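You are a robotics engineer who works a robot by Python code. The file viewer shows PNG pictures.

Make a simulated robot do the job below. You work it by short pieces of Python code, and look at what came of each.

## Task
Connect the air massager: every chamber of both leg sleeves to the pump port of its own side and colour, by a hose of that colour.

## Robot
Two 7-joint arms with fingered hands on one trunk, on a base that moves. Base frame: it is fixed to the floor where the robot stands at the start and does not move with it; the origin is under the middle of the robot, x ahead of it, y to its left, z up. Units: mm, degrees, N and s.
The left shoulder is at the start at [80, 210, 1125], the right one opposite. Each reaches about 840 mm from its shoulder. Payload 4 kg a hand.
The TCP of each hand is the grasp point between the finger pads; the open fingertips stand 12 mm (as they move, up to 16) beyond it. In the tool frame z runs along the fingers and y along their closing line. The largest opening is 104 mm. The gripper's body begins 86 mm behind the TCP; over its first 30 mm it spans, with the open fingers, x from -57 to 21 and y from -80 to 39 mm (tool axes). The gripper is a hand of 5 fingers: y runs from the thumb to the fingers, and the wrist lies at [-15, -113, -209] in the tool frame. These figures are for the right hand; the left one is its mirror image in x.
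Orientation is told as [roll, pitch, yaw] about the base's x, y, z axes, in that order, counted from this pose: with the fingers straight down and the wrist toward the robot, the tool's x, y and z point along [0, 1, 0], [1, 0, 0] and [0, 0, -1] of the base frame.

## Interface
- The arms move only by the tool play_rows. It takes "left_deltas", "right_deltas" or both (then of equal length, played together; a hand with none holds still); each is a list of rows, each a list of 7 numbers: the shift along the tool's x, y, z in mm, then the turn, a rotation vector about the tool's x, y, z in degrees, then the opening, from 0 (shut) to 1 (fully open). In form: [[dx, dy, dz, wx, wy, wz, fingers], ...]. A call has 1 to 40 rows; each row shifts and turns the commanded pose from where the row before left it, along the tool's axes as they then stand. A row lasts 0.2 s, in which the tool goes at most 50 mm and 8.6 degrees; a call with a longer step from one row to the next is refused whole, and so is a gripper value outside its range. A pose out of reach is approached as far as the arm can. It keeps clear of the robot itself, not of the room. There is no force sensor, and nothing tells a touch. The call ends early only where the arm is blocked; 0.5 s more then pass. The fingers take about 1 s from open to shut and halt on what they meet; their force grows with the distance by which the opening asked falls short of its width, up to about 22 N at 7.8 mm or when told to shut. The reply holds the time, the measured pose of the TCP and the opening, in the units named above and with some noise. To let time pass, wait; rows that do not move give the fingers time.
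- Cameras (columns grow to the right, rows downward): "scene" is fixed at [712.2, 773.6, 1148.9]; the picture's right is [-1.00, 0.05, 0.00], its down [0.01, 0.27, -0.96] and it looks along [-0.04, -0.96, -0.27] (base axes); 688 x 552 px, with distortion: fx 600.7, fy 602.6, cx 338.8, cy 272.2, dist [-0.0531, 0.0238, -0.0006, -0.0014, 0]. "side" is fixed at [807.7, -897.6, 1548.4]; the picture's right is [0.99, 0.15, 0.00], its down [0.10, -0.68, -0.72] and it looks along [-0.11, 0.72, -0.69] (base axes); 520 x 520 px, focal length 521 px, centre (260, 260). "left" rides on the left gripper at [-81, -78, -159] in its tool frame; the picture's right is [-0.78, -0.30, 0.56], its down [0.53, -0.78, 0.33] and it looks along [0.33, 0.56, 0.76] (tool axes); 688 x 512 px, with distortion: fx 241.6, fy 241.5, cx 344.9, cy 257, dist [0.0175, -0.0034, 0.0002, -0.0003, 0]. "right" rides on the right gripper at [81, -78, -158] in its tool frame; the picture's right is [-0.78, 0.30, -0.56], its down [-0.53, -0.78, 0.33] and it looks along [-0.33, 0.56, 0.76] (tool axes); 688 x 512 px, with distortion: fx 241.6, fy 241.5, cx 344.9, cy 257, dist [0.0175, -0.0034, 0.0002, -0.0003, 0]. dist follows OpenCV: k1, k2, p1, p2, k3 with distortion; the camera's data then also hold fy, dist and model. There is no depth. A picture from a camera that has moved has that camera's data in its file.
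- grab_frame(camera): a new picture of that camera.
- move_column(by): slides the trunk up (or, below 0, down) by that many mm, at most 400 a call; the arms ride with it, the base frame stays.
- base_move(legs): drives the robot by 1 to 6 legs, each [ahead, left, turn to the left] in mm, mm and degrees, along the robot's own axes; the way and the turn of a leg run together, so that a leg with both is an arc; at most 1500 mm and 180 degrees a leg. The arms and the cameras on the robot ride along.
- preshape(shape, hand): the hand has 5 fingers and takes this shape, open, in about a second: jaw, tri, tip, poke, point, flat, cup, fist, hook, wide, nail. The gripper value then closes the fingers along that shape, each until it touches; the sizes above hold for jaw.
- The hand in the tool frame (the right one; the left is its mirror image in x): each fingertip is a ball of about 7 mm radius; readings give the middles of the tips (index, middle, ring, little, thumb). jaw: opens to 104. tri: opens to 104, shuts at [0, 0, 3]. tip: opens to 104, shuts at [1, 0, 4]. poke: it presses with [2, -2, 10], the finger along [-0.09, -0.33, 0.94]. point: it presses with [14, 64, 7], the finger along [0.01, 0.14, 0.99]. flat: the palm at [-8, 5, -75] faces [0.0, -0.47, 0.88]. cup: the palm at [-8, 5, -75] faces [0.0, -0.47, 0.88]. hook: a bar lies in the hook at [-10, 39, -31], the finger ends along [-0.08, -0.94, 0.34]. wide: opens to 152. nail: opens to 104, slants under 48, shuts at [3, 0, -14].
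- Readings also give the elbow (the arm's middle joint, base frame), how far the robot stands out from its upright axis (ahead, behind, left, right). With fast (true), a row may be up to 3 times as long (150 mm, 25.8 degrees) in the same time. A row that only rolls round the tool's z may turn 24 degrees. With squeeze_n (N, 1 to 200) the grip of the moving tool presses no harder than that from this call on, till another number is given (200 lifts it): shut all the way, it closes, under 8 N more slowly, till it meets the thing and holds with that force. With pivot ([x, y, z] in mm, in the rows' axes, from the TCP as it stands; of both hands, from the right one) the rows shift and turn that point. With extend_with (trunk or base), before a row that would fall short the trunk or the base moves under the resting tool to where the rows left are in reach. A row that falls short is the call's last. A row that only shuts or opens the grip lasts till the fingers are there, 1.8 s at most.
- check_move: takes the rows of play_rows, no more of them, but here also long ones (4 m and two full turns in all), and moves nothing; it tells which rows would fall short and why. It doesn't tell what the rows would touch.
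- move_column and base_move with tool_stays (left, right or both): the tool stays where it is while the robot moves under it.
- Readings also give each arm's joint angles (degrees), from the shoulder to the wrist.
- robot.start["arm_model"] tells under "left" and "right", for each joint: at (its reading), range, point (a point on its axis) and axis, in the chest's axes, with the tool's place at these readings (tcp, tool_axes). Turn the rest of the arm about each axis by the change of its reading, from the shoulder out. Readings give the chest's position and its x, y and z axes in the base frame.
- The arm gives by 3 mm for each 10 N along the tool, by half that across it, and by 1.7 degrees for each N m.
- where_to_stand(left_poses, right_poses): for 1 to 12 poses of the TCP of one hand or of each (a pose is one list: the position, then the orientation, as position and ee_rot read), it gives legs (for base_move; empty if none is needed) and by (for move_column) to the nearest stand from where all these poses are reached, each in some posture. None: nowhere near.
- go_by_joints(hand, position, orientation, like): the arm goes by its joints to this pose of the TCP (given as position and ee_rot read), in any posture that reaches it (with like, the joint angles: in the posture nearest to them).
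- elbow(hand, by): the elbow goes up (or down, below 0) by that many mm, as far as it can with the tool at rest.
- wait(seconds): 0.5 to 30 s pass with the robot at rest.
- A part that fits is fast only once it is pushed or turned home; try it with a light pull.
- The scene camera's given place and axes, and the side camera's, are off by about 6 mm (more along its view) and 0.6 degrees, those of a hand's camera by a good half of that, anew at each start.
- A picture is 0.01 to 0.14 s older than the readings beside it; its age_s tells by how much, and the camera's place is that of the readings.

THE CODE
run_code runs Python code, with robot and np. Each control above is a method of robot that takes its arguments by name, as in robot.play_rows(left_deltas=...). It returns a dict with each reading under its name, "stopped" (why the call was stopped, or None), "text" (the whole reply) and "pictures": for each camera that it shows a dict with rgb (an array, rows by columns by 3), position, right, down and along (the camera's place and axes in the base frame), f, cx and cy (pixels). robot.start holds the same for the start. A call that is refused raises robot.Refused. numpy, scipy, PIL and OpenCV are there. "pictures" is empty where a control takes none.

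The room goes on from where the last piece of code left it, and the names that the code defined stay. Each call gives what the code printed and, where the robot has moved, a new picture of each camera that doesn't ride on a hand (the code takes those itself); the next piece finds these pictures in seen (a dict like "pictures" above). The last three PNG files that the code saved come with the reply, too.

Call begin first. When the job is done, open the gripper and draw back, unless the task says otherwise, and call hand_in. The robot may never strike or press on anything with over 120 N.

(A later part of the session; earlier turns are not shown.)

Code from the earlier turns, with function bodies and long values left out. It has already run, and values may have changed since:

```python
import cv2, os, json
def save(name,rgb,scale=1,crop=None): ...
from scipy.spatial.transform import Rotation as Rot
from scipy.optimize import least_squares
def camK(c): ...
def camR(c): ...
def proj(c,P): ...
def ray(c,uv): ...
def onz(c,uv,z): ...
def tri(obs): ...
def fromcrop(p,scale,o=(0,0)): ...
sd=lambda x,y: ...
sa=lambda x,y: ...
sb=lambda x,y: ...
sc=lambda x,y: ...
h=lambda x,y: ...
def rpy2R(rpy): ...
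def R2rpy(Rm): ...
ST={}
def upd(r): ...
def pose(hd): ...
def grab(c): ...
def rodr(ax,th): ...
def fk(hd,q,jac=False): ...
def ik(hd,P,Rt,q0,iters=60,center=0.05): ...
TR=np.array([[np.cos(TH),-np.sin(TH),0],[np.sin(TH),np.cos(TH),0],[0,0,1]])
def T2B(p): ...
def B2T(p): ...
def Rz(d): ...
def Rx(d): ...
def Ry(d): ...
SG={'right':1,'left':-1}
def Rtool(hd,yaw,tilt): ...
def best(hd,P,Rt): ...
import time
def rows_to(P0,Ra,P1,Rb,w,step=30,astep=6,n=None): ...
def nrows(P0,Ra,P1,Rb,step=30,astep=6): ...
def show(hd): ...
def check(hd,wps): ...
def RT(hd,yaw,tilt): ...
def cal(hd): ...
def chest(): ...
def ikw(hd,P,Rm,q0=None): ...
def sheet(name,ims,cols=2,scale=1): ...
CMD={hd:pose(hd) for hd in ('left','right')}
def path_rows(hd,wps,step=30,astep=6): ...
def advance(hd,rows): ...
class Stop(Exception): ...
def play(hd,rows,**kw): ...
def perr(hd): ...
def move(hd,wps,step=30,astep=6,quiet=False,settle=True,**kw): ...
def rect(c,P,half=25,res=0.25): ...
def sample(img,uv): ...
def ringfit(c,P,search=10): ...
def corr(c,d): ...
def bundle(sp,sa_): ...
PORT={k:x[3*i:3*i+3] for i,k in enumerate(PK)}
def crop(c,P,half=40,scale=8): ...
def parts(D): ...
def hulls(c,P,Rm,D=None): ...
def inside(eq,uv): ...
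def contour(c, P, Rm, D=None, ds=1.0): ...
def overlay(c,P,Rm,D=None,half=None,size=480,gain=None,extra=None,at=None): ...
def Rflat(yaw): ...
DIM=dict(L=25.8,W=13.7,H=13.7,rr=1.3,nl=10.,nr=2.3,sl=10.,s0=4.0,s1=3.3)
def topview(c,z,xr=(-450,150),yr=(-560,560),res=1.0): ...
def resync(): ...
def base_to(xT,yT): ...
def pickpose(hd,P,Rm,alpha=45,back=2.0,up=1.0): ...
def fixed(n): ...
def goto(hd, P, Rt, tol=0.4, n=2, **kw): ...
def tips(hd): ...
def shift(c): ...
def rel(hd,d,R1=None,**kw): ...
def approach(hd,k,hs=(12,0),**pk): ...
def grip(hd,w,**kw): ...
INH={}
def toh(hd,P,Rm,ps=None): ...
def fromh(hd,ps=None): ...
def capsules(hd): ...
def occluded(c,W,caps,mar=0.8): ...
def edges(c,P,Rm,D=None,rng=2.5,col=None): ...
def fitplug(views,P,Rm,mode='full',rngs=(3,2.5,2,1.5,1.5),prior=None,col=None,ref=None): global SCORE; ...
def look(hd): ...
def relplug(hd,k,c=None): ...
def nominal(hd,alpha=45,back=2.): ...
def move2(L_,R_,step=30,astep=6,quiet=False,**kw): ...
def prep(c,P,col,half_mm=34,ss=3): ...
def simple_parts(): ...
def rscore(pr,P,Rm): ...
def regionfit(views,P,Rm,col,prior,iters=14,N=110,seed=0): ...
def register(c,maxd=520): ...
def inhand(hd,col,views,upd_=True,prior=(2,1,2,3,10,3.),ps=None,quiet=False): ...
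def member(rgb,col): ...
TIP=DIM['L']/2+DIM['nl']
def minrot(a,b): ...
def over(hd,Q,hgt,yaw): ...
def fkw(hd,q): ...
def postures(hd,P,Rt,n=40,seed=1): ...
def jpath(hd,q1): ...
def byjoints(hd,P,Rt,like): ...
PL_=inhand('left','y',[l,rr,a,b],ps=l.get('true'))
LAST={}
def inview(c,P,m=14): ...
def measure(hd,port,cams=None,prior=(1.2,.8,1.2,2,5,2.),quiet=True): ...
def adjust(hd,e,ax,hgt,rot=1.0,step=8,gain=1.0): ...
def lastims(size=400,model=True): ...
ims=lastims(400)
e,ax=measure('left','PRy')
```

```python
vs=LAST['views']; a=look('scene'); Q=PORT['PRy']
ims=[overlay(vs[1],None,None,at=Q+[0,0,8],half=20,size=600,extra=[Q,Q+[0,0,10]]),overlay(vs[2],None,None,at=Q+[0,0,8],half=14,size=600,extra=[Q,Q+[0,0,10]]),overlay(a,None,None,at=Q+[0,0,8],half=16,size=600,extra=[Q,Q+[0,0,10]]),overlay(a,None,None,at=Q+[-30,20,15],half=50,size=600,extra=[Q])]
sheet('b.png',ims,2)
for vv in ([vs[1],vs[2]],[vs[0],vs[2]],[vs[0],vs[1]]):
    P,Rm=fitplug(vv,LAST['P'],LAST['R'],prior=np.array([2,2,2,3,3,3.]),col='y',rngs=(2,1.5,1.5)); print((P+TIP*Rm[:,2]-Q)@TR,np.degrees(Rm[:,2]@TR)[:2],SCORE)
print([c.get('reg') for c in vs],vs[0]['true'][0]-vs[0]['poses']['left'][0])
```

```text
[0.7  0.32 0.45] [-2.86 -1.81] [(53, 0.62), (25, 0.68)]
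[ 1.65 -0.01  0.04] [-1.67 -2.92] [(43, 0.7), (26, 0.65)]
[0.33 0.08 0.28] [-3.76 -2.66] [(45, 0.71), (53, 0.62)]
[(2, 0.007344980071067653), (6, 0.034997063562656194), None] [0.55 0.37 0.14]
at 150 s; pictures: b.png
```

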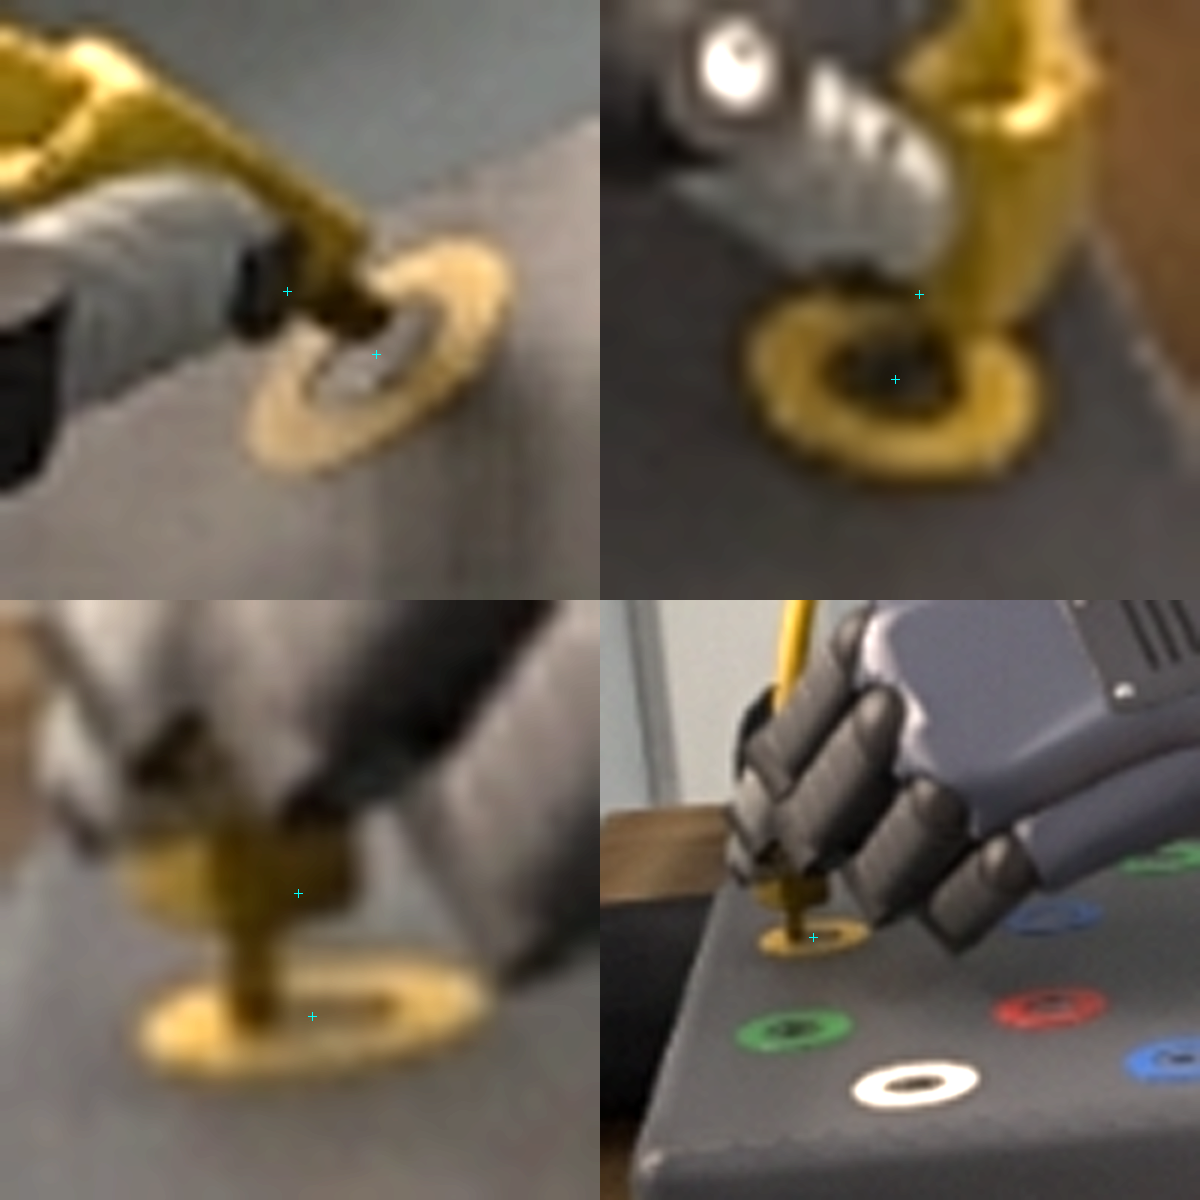

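```python
def unc(c,at,half,size,p):
    uv=proj(c,at)[0]; o=np.array([int(round(uv[0]))-half,int(round(uv[1]))-half]); return fromcrop(p,size/(2*half),o)
B,e_=tri([(vs[1],unc(vs[1],Q+[0,0,8],20,600,(366,314))),(a,unc(a,Q+[0,0,8],16,600,(256,405)))]); print((B-Q)@TR,e_)
Rm=LAST['R']; Pm=B+[0,0,-2.3]-TIP*Rm[:,2]
allv=vs+[a]
P2,R2=fitplug(allv,Pm,Rm,prior=np.array([1,1,1,3,3,5.]),col='y',rngs=(1.5,1.25,1.25)); print((P2+TIP*R2[:,2]-Q)@TR,np.degrees(R2[:,2]@TR)[:2],SCORE,toh('left',P2,R2,vs[0]['true']))
sheet('b.png',[overlay(c,Pm,Rm,size=400,at=Pm) for c in allv]+[overlay(c,P2,R2,size=400,at=Pm) for c in allv]+[cv2.resize(np.repeat(((prep(c,Pm,'y')['s']+1)*127).astype(np.uint8)[...,None],3,2),(400,400)) for c in allv],4)
```

```text
[4.04 0.55 1.51] [array([0. , 0.1]), array([-0.1, -0.1])]
[ 2.02  0.73 -0.25] [-1.87 -1.72] [(42, 0.74), (52, 0.67), (25, 0.72), (4, 1.0)] (array([-2.12,  2.44,  7.81]), array([[ 0.62,  0.09,  0.78],
       [ 0.08,  0.98, -0.18],
       [-0.78,  0.17,  0.6 ]]))
at 150 s; pictures: b.png
```

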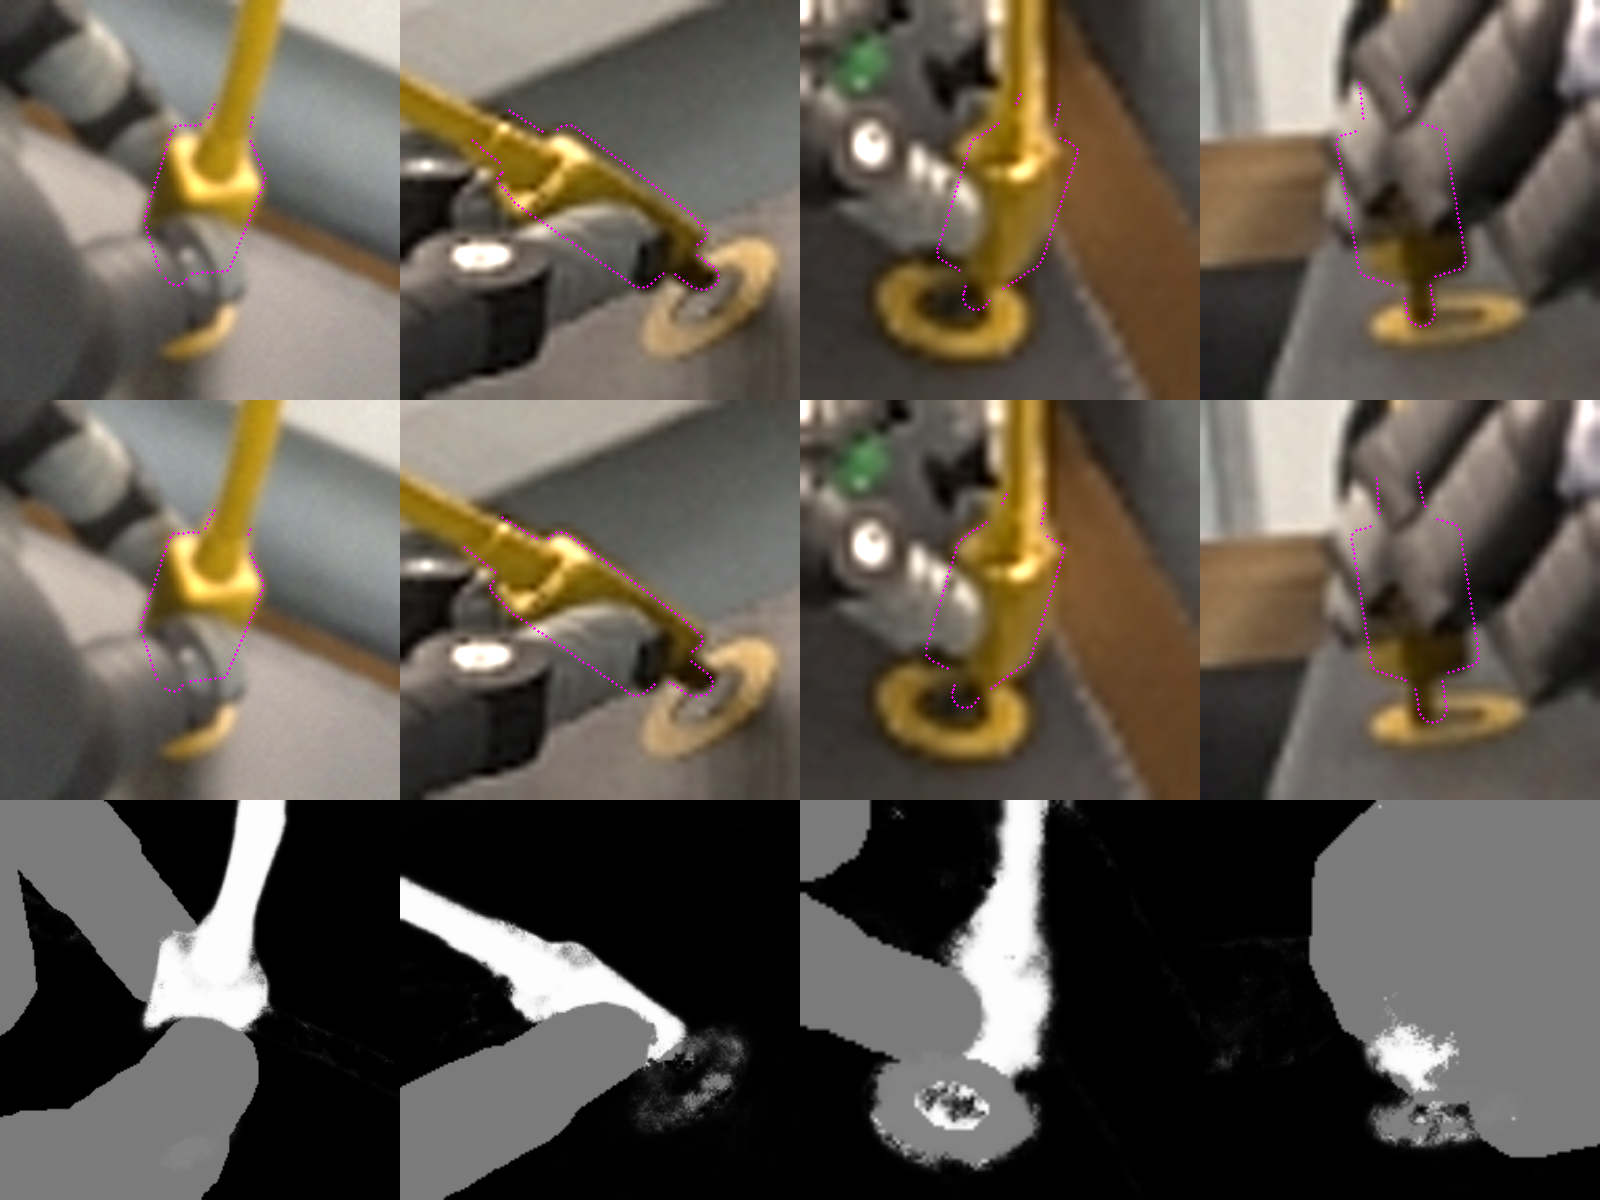

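```python
Pn,Rn=fromh('left',vs[0]['true'])
rows_=[]
for vv,nm in ((allv,'all'),(vs,'no scene'),(vs[:2],'hands'),([vs[0],vs[2]],'own+side')):
  for seed in (0,1):
    P1,R1=regionfit(vv,Pn,Rn,'y',(3,3,3,10,10,10.),iters=30,N=150,seed=seed)
    P2,R2=fitplug(vv,P1,R1,prior=np.array([2,2,2,8,8,8.]),col='y',rngs=(1.5,1.25,1.25,1.25))
    print(nm,'region',(P1+TIP*R1[:,2]-Q)@TR,np.degrees(R1[:,2]@TR)[:2],'edge',(P2+TIP*R2[:,2]-Q)@TR,np.degrees(R2[:,2]@TR)[:2],SCORE)
    if nm=='all' and seed==0: rows_=[overlay(c,P1,R1,size=400,at=Pm) for c in allv]+[overlay(c,P2,R2,size=400,at=Pm) for c in allv]; print(toh('left',P2,R2,vs[0]['true']))
sheet('b.png',rows_,4)
```

```text
all region [ 2.21 -0.36  1.09] [-1.28 -4.18] edge [1.53 0.56 0.09] [-1.8  -1.71] [(43, 0.77), (53, 0.64), (25, 0.64), (3, 0.67)]
(array([-2.31,  1.99,  7.4 ]), array([[ 0.62,  0.09,  0.78],
       [ 0.09,  0.98, -0.18],
       [-0.78,  0.18,  0.6 ]]))
all region [ 1.87 -0.42  1.04] [-2.08 -4.37] edge [1.37 0.47 0.06] [-2.2  -1.99] [(43, 0.81), (53, 0.64), (25, 0.64), (3, 0.67)]
no scene region [ 1.59 -0.91  1.82] [-1.72 -5.08] edge [0.4  0.02 0.24] [-3.79 -2.78] [(44, 0.8), (53, 0.66), (26, 0.69)]
no scene region [ 0.86 -0.74  1.63] [-3.52 -4.71] edge [0.35 0.07 0.23] [-3.88 -2.63] [(44, 0.8), (53, 0.7), (26, 0.69)]
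hands region [ 0.52 -0.59  1.51] [-5.33 -4.66] edge [-0.22 -0.03  0.28] [-5.02 -2.85] [(45, 0.82), (52, 0.75)]
hands region [ 0.54 -0.61  1.53] [-5.27 -4.66] edge [-0.15  0.04  0.35] [-4.71 -2.65] [(44, 0.82), (53, 0.7)]
own+side region [ 2.66 -0.39  2.79] [ 1.27 -4.2 ] edge [3.27 0.08 0.75] [ 2.47 -2.76] [(42, 0.88), (25, 0.72)]
own+side region [ 2.83 -0.51  2.76] [ 1.49 -4.51] edge [3.28 0.11 0.73] [ 2.48 -2.69] [(42, 0.88), (25, 0.72)]
at 150 s; pictures: b.png
```

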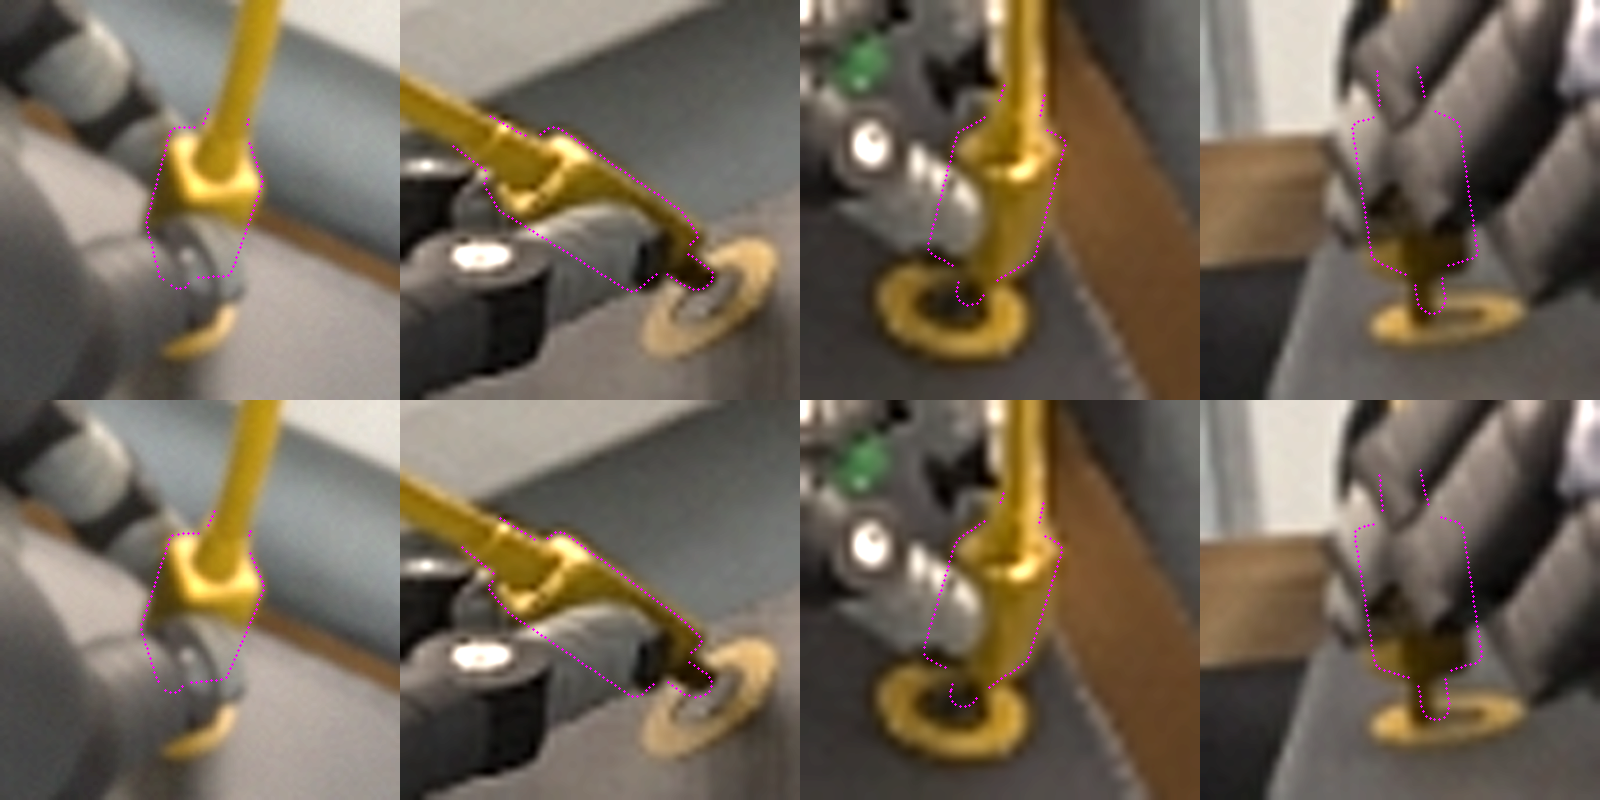

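```python
def nipprep(c,P):
    img=np.sqrt(c['rgb'].astype(np.float32)); 
    K,d=camK(c); dist=np.linalg.norm(P-c['position'])
    return dict(c=c,img=img,K=K,d=d,rv=cv2.Rodrigues(camR(c))[0],tv=-camR(c)@c['position'],mpp=((P-c['position'])@camR(c)[2])/c['f'])
def bil(img,uv):
    uv=uv.astype(np.float32); return cv2.remap(img,uv[None,:,0].copy(),uv[None,:,1].copy(),cv2.INTER_CUBIC,borderMode=cv2.BORDER_REPLICATE)[0]
def nippts(v,P,Rm):
    ax=Rm[:,2]; B=P+(TIP-DIM['nr'])*ax; vd=B-v['c']['position']; vd/=np.linalg.norm(vd)
    s=np.cross(ax,vd); sn=np.linalg.norm(s); s/=sn; f=np.cross(vd,s)
    if f@ax<0: f=-f
    hid=8.0*abs(ax@vd)/sn+0.8     # length hidden behind the body
    ts=np.arange(0,DIM['nl']-DIM['nr']-hid+.01,0.9)
    cen=[B-t*ax for t in ts for _ in (0,1)]; nr=[g*s for t in ts for g in (1,-1)]
    if hid<DIM['nl']-1:
        for a_ in (-60,-30,0,30,60): cen.append(B); nr.append(np.cos(np.radians(a_))*f+np.sin(np.radians(a_))*s)
    return np.array(cen).reshape(-1,3),np.array(nr).reshape(-1,3)
def nscore(vs_,P,Rm,zmin=-1e9,det=False):
    tot=[]
    for v in vs_:
        cen,nr=nippts(v,P,Rm)
        if len(cen)==0 or v.get('off'): tot.append(0); continue
        dl=max(0.7,0.75*v['mpp']); r=DIM['nr']
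        W=np.r_[cen+nr*(r-dl),cen+nr*(r+dl)]
        uv=cv2.projectPoints(W,v['rv'],v['tv'],v['K'],v['d'])[0][:,0]; s=bil(v['img'],uv); n=len(cen)
        d=s[n:]-s[:n]; g=np.sqrt((d**2).mean(1)); g=np.where(d.mean(1)>0,g,0.45*g)
        g=np.tanh(g/2.2)*((cen+nr*r)[:,2]>zmin)
        tot.append(g.sum())
    return tot if det else sum(tot)
def fullfit(views,P,Rm,col,prior,iters=24,N=130,seed=0,wn=5.0,zmin=-1e9):
    pr=[prep(c,P,col) for c in views]; rs=np.random.RandomState(seed); prior=np.array(prior,float)
    nv=[nipprep(c,P) for c in views]
    for v in nv:
        v['off']=occluded(v['c'],(P+np.array([[TIP-2],[TIP-5]])*Rm[:,2]),v['c'].get('caps',[]),-1.0).all()
    mu=np.zeros(6); C=np.diag(prior**2)
    mk=lambda u:(P+Rm@u[:3],Rm@Rot.from_rotvec(np.radians(u[3:])).as_matrix())
    for it in range(iters):
        U=rs.multivariate_normal(mu,C,N); U[0]=mu
        sc_=np.array([0.5*rscore(pr,*mk(u))+wn*nscore(nv,*mk(u),zmin)-1.5*((u/prior)**2).sum() for u in U])
        E=U[np.argsort(-sc_)[:N//6]]; dd=E-mu; mu=E.mean(0); C=0.4*C+0.6*(dd.T@dd/len(E))
    global SCORE
    SCORE=np.round(nscore(nv,*mk(mu),zmin,True),1)
    return mk(mu)
for vv,nm in ((allv,'all'),(vs,'no scene'),(vs[:2],'hands'),([vs[0],a],'own+scene')):
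  for seed in (0,1):
    t0=time.time(); P1,R1=fullfit(vv,Pn,Rn,'y',(2.5,2.5,2.5,7,8,7.),seed=seed)
    print(nm,(P1+TIP*R1[:,2]-Q)@TR,np.degrees(R1[:,2]@TR)[:2],SCORE,round(time.time()-t0,1))
    if nm=='all' and seed==0: rows_=[overlay(c,P1,R1,size=400,at=Pm) for c in allv]; print(toh('left',P1,R1,vs[0]['true'])); keep=(P1,R1)
sheet('b.png',rows_,4)
```

```text
all [3.91 0.63 0.25] [ 1.35 -2.55] [ 0.  12.6  7.  12.3] 6.7
(array([-2.56,  3.12,  7.73]), array([[ 0.66,  0.04,  0.75],
       [ 0.12,  0.98, -0.15],
       [-0.74,  0.18,  0.64]]))
all [3.92 0.58 0.25] [ 1.47 -2.66] [ 0.  12.6  7.  12.3] 6.4
no scene [ 2.05 -1.11  1.42] [-1.9  -5.99] [ 0.  14.1  7.5] 4.2
no scene [ 2.07 -1.17  1.45] [-1.78 -6.03] [ 0.  14.1  7.6] 4.5
hands [-0.51 -2.31  1.48] [-7.63 -8.14] [ 0. 16.] 3.1
hands [-0.43 -2.37  1.5 ] [-7.62 -8.12] [ 0.  16.1] 3.1
own+scene [ 3.79  1.46 -0.01] [-0.79 -0.72] [ 0. 14.] 3.8
own+scene [ 3.71  1.42 -0.08] [-1.47 -0.77] [ 0. 14.] 2.8
at 150 s; pictures: b.png
```

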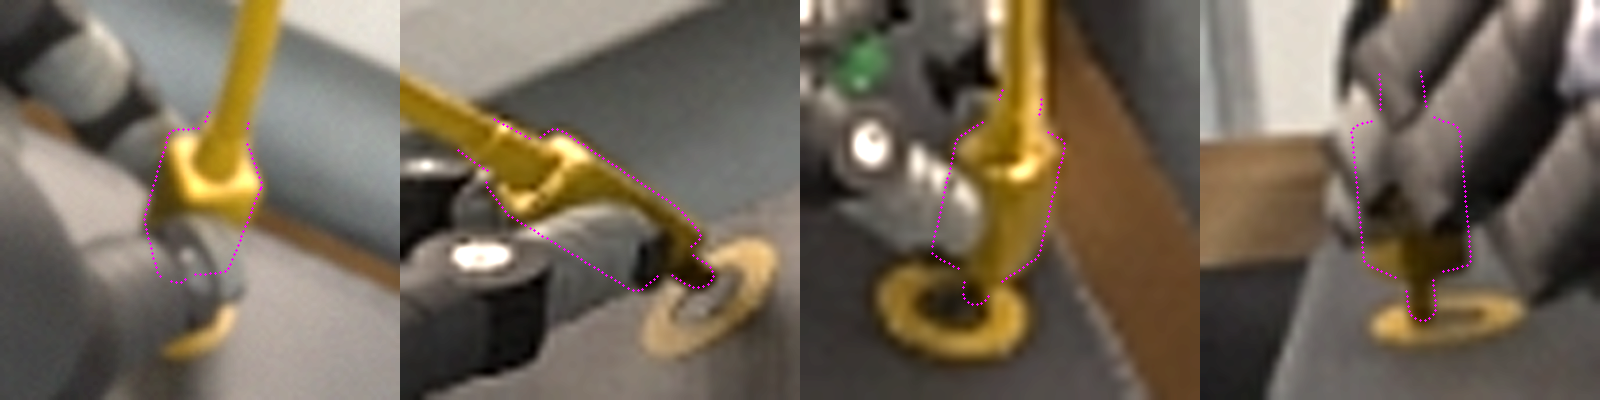

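```python
def measure(hd,port,cams=None,prior=(1.8,1.8,1.8,5,6,5.),iters=18,N=110,Q=None):
    col=port[2]; cams=cams or LAST['cams']; LAST['cams']=cams
    raw=[look(n) for n in cams]; vs=[]
    for c in raw:
        if inview(c,pose(hd)[0]): vs.append(register(c) if c['hand'] in CMD else c)
    ps=next((c.get('true') for c in vs if c['hand']==hd),None)
    P,Rm=fullfit(vs,*fromh(hd,ps),col,prior,iters=iters,N=N,zmin=PORT[port][2]-0.3)
    INH[hd]=toh(hd,P,Rm,ps)
    e=P+TIP*Rm[:,2]-PORT[port]; a,b=INH[hd]; n=b[:,2]
    print('%s tip'%port,(e@TR).round(1),'lean',np.degrees((Rm[:,2]@TR)[:2]).round(1),'| inh',a.round(1),'al %.0f'%np.degrees(np.arctan2(n[2],-SG[hd]*n[0])),'nip',SCORE,'reg',[c.get('reg',(0,))[0] for c in vs],'w',ST[hd+'_width'],'lag',(perr(hd)[0]@TR).round(1))
    LAST.update(views=vs,P=P,R=Rm,e=e,port=port); return e,Rm[:,2]
INH['left']=toh('left',*keep,vs[0]['true'])
LAST['cams']=['left','right','scene','side']
rel('left',(0,0,7)); rel('left',TR@np.array([-3.9,-0.6,0]))
e,ax=measure('left','PRy')
sheet('b.png',lastims(400),4)
```

```text
PRy tip [-0.2  0.5  3.8] lean [ 1.4 -1.8] | inh [-3.   2.5  7.1] al 40 nip [ 0.  12.1 11.9  7.7] reg [2, 6, 0, 0] w 3.0 lag [-1.  -0.3 -0.3]
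at 151 s; pictures: scene, side, b.png
```

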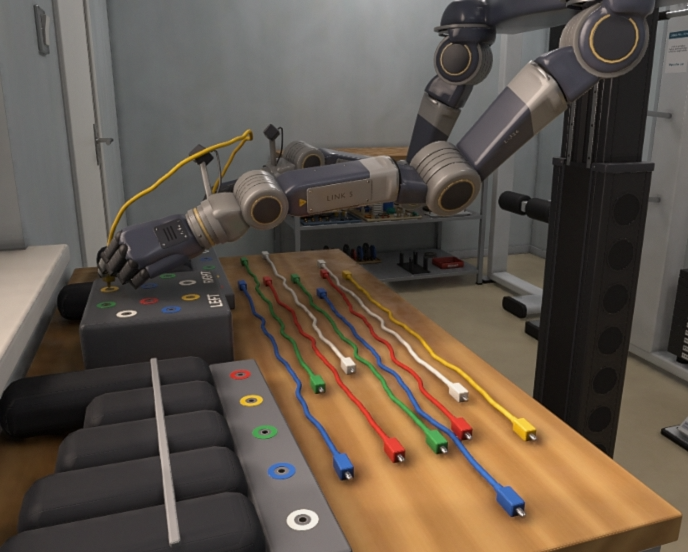

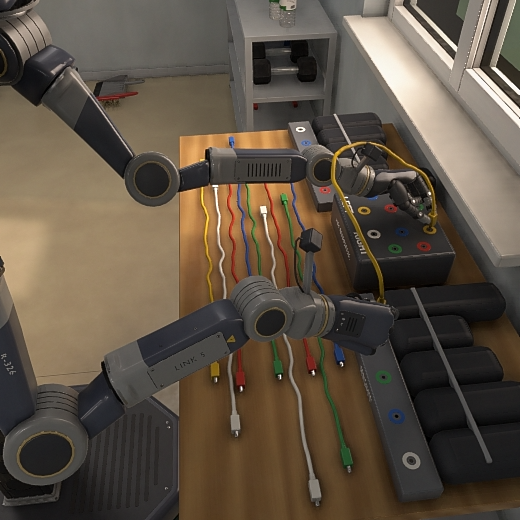

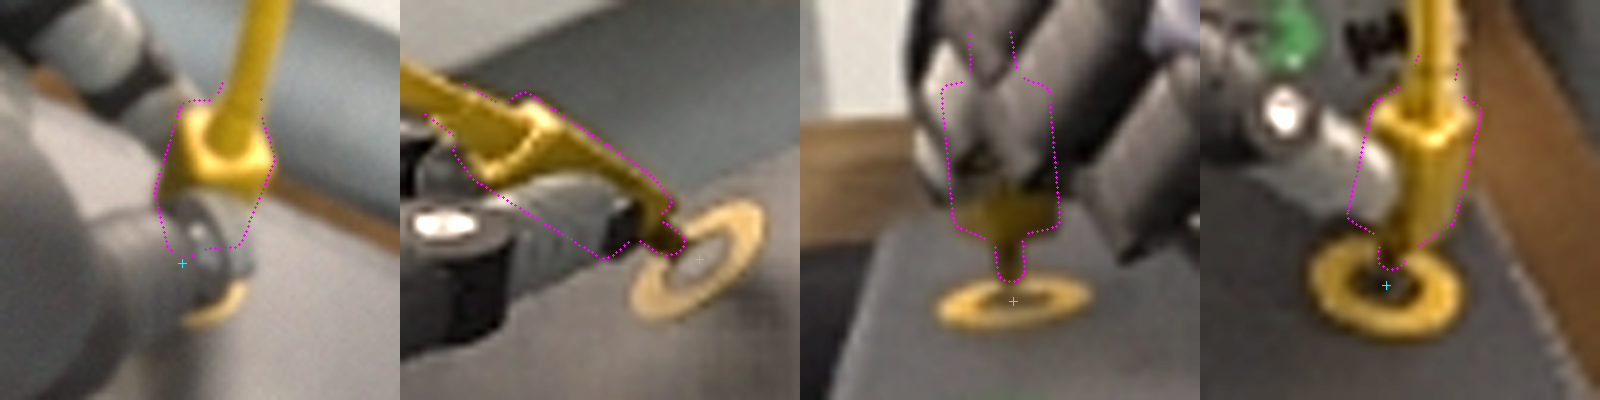

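```python
adjust('left',e,ax,-4,rot=0,step=2); e,ax=measure('left','PRy')
sheet('b.png',lastims(400),4)
```

```text
PRy tip [-1.  -1.2 -0.4] lean [ 2.1 -3.8] | inh [-4.9  4.6  5.9] al 42 nip [ 0.  12.1 11.2  5.2] reg [2, 6, 0, 0] w 3.0 lag [ 0.8  0.4 -1.9]
at 153 s; pictures: scene, side, b.png
```

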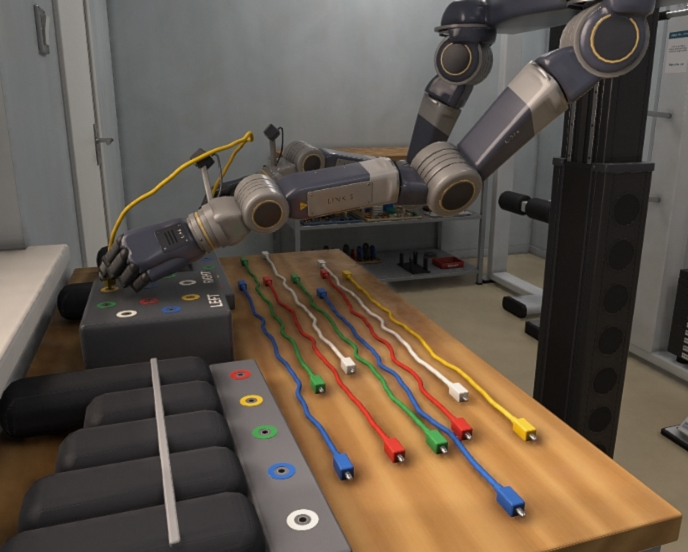

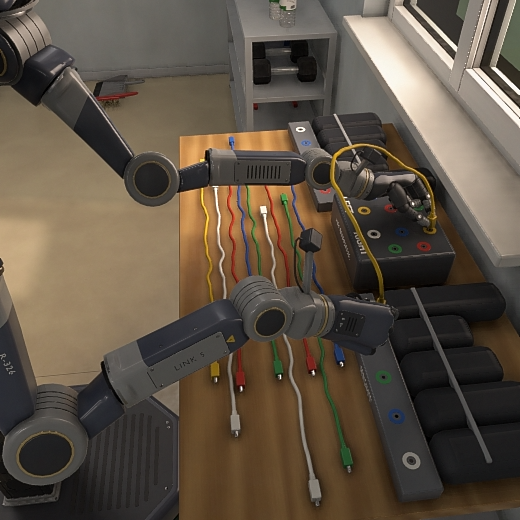

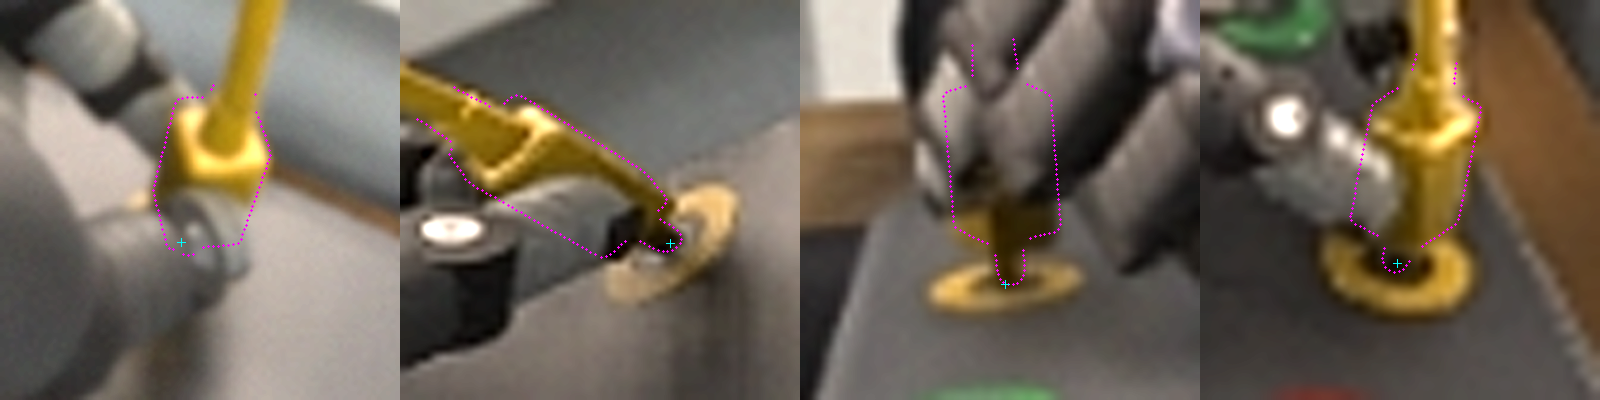

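```python
def nscore(vs_,P,Rm,zmin=-1e9,det=False):
    tot=[]
    for v in vs_:
        if v.get('off'): tot.append(0); continue
        cen,nr=nippts(v,P,Rm)
        if len(cen)==0: tot.append(0); continue
        dl=max(0.7,0.75*v['mpp']); r=DIM['nr']
        W=np.r_[cen+nr*(r-dl),cen+nr*(r+dl)]
        uv=cv2.projectPoints(W,v['rv'],v['tv'],v['K'],v['d'])[0][:,0]; s=bil(v['img'],uv); n=len(cen)
        d=s[n:]-s[:n]; g=np.sqrt((d**2).mean(1)); g=np.where(d.mean(1)>0,g,0.45*g)
        g=np.where((cen+nr*r)[:,2]>zmin,np.tanh(g/2.2),0.6)
        v.setdefault('n0',n); tot.append(g.mean()*v['n0'])
    return tot if det else sum(tot)
e,ax=measure('left','PRy')
rel('left',(0,0,-4),step=2); e,ax=measure('left','PRy')
sheet('b.png',lastims(400),4)
```

```text
PRy tip [-0.8 -0.7 -0.6] lean [ 3.  -2.6] | inh [-4.7  4.6  6. ] al 42 nip [ 0.  12.7 11.5  5.6] reg [2, 6, 0, 0] w 3.0 lag [ 0.8  0.4 -1.9]
PRy tip [ 0.1 -0.  -2.2] lean [ 2.7 -2.4] | inh [-4.4  3.2  5.4] al 41 nip [ 0.   8.9 10.8  3.5] reg [3, 6, 0, 0] w 3.0 lag [ 0.8 -0.6 -3.8]
at 154 s; pictures: scene, side, b.png
```

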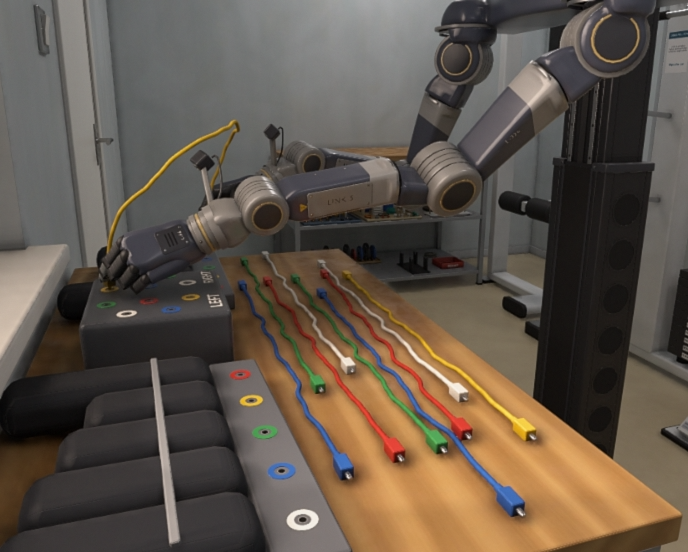

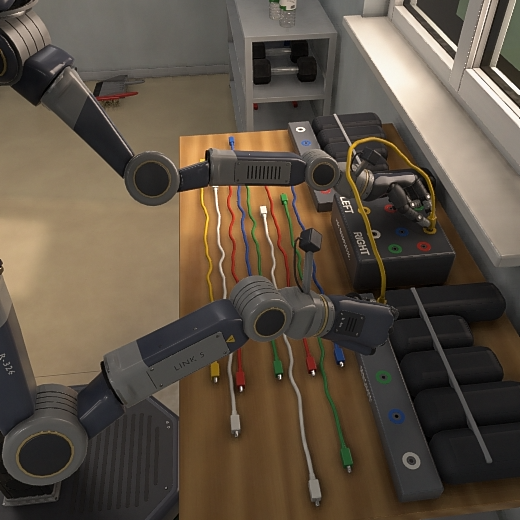

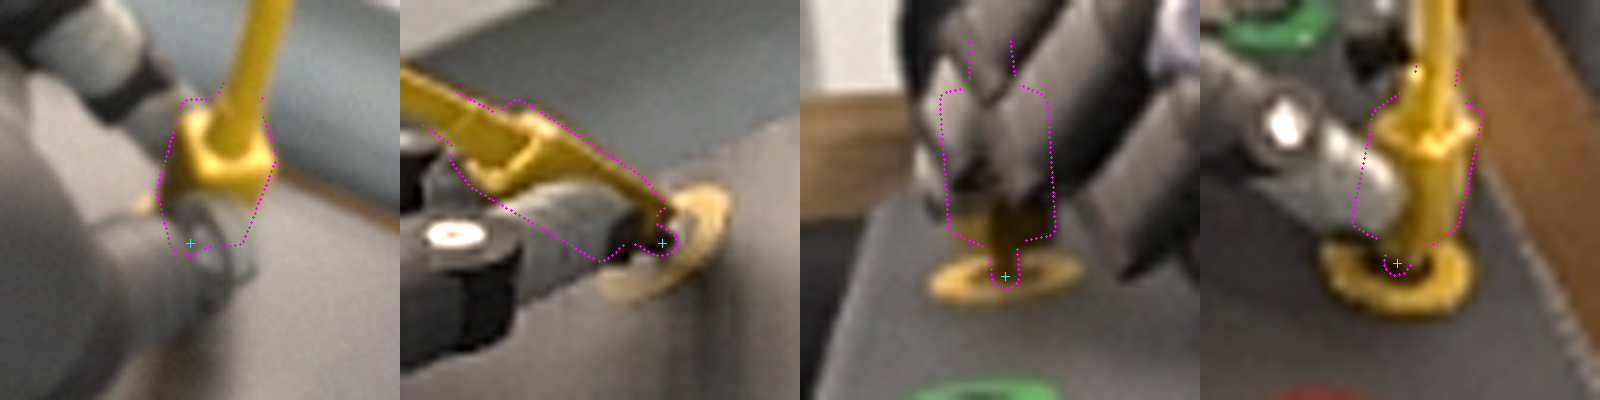

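```python
adjust('left',np.array([0,0,0.]),ax,-3,rot=1,step=1.5); e,ax=measure('left','PRy'); print(ST['left_fingertips'][0],ST['left_fingertips'][4])
sheet('b.png',lastims(400),4)
```

```text
left T [ 52.71 -35.54 906.  ] rpy [-49.   -7.6  54.6] w 2.8 q [-23.  52.  44.  38. -20. -19.  41.] elb [-453.  -15. 1041.]
  err [ 0.84  0.35 -6.1 ] [-0.05  0.54 -0.05]
PRy tip [-0.2 -0.2 -2.9] lean [ 0.4 -0.4] | inh [-4.   4.3  5.7] al 42 nip [ 0.   7.9 11.8  4.2] reg [3, 6, 0, 0] w 2.8 lag [ 0.9  0.1 -6.1]
[-1.0, 12.4, 4.5] [-0.6, -8.2, 3.1]
at 155 s; pictures: scene, side, b.png
```

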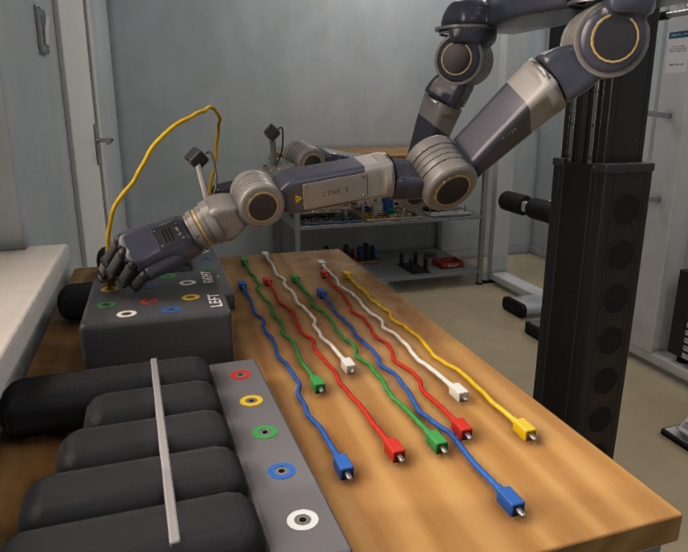

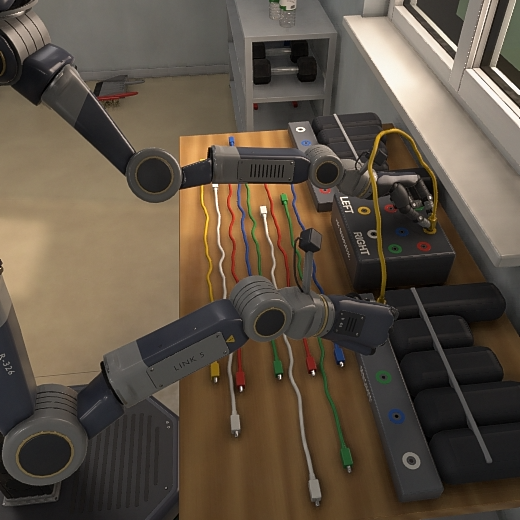

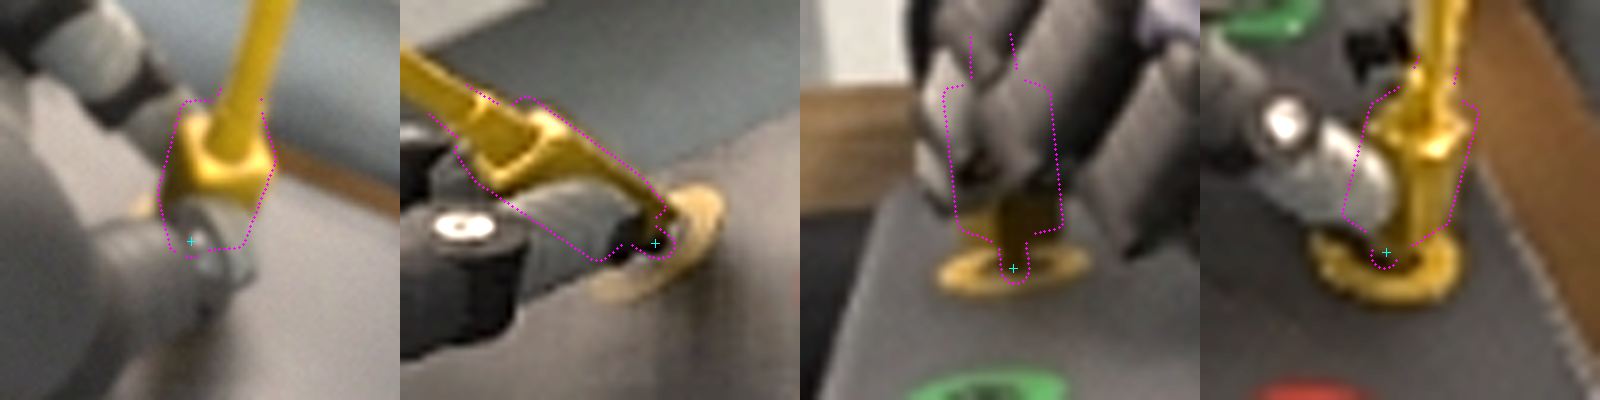

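```python
vs=LAST['views']; Q=PORT['PRy']
def inport(views,Q,Rm,col,d0=-4,sig=(4,6,6,6),seed=0,iters=14,N=90):
    # nipple mouth fixed at the port: depth + 3 angles
    pr=[prep(c,Q+[0,0,TIP+d0],col) for c in views]; rs=np.random.RandomState(seed); sig=np.array(sig,float)
    Rv=minrot(Rm[:,2],np.array([0,0,-1.]))@Rm
    def mk(u):
        R_=Rv@Rot.from_rotvec(np.radians(u[1:])).as_matrix(); return Q-(TIP+d0+u[0])*R_[:,2],R_
    mu=np.zeros(4); C=np.diag(sig**2)
    for it in range(iters):
        U=rs.multivariate_normal(mu,C,N); U[0]=mu
        sc_=np.array([rscore(pr,*mk(u))-1.0*((u/sig)**2).sum() for u in U])
        E=U[np.argsort(-sc_)[:N//6]]; dd=E-mu; mu=E.mean(0); C=0.4*C+0.6*(dd.T@dd/len(E))
    u=mu.copy()
    for rng in (2,1.5,1.25,1.25):
        E=[edges(c,*mk(u),None,rng,col) for c in views]
        Wt=[np.minimum(1,g/np.percentile(g,60)) if len(g) else g for m,nr,k,q,g in E]
        def res(u):
            p,r_=mk(u); r=[0.3*u/sig]
            for c,(m,nr,k,q,g),w in zip(views,E,Wt):
                if len(m): e_=((proj(c,p+m@r_.T)-q)*nr).sum(1); r.append(w*np.sign(e_)*0.5*np.sqrt(np.log1p((e_/0.5)**2)))
            return np.concatenate(r)
        u=least_squares(res,u,max_nfev=12).x
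    P,R_=mk(u); print('  in port: depth %.1f (region %.1f) lean'%(d0+u[0],d0+mu[0]),np.degrees((R_[:,2]@TR)[:2]).round(1),np.degrees((mk(mu)[1][:,2]@TR)[:2]).round(1))
    return P,R_,d0+u[0]
P1,R1,dp=inport(vs,Q,LAST['R'],'y')
rel('left',(0,0,3),step=3)
sheet('b.png',[overlay(c,P1,R1,size=400,extra=[Q,Q+[0,0,6+25.8+10]]) for c in vs]+[overlay(c,None,None,size=400,at=P1,extra=[Q,Q+[0,0,6+25.8+10]]) for c in vs],4)
```

```text
in port: depth -4.7 (region -2.8) lean [2.1 0.1] [ 0.7 -0.3]
at 156 s; pictures: scene, side, b.png
```

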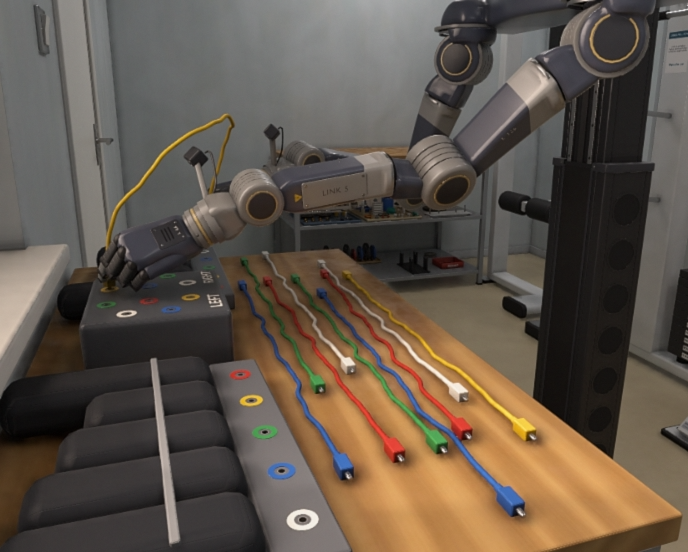

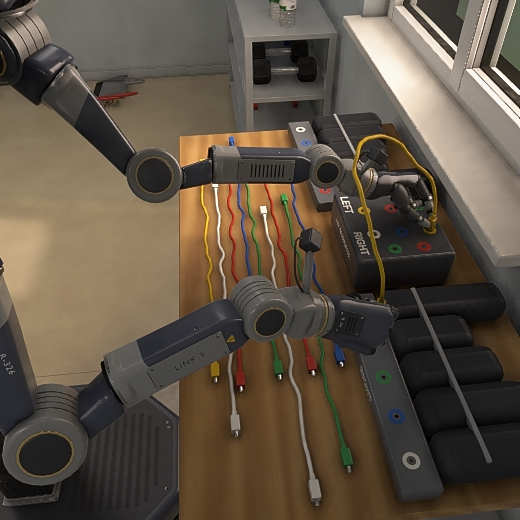

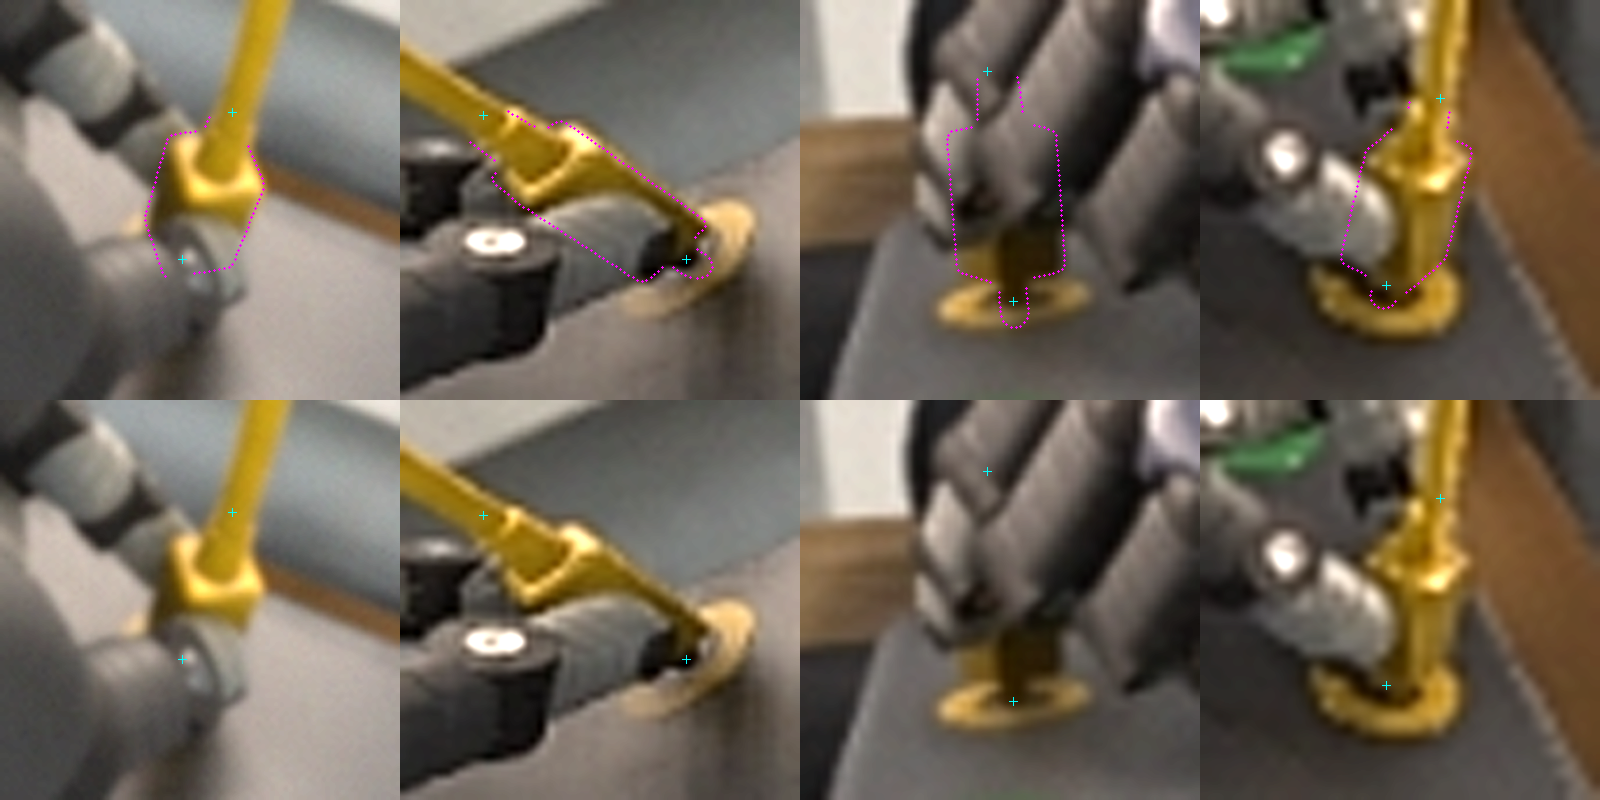

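```python
def views(hd,cams=None):
    raw=[look(n) for n in (cams or LAST['cams'])]
    return [register(c) if c['hand'] in CMD else c for c in raw if inview(c,pose(hd)[0])]
def depth(hd,port,d0=-5,cams=None):
    vs=views(hd,cams); ps=next((c.get('true') for c in vs if c['hand']==hd),None) or pose(hd)
    P,Rm,dp=inport(vs,PORT[port],LAST['R'],port[2],d0=d0,iters=10,N=60)
    print('  cmd z %.1f true z %.1f lag'%(CMD[hd][0][2],ps[0][2]),((CMD[hd][0]-ps[0])@TR).round(1),'inh',toh(hd,P,Rm,ps)[0].round(1),'w',ST[hd+'_width'])
    LAST.update(views=vs,P=P,R=Rm,port=port); return dp
dp=depth('left','PRy')
for i in range(3):
    rel('left',(0,0,1.8),step=2); dp=depth('left','PRy',dp)
sheet('b.png',lastims(400),4)
```

```text
in port: depth -5.0 (region -3.3) lean [0.8 1.9] [0.3 1.5]
  cmd z 902.9 true z 905.6 lag [ 1.1  1.1 -2.7] inh [-2.3  4.6  6.9] w 2.8
  in port: depth -4.7 (region -2.8) lean [2.  1.4] [0.8 1.1]
  cmd z 904.7 true z 905.7 lag [ 1.3  1.  -1. ] inh [-2.3  4.5  6.7] w 2.8
  in port: depth -4.4 (region -3.1) lean [3.9 0.4] [ 1.9 -0.6]
  cmd z 906.5 true z 906.5 lag [-0.   0.6  0. ] inh [-1.4  2.9  6. ] w 2.8
  in port: depth -4.3 (region -3.4) lean [4.  1.4] [1.8 0.8]
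  cmd z 908.3 true z 906.7 lag [ 0.8 -0.2  1.6] inh [-2.2  2.8  7. ] w 2.8
at 160 s; pictures: scene, side, b.png
```

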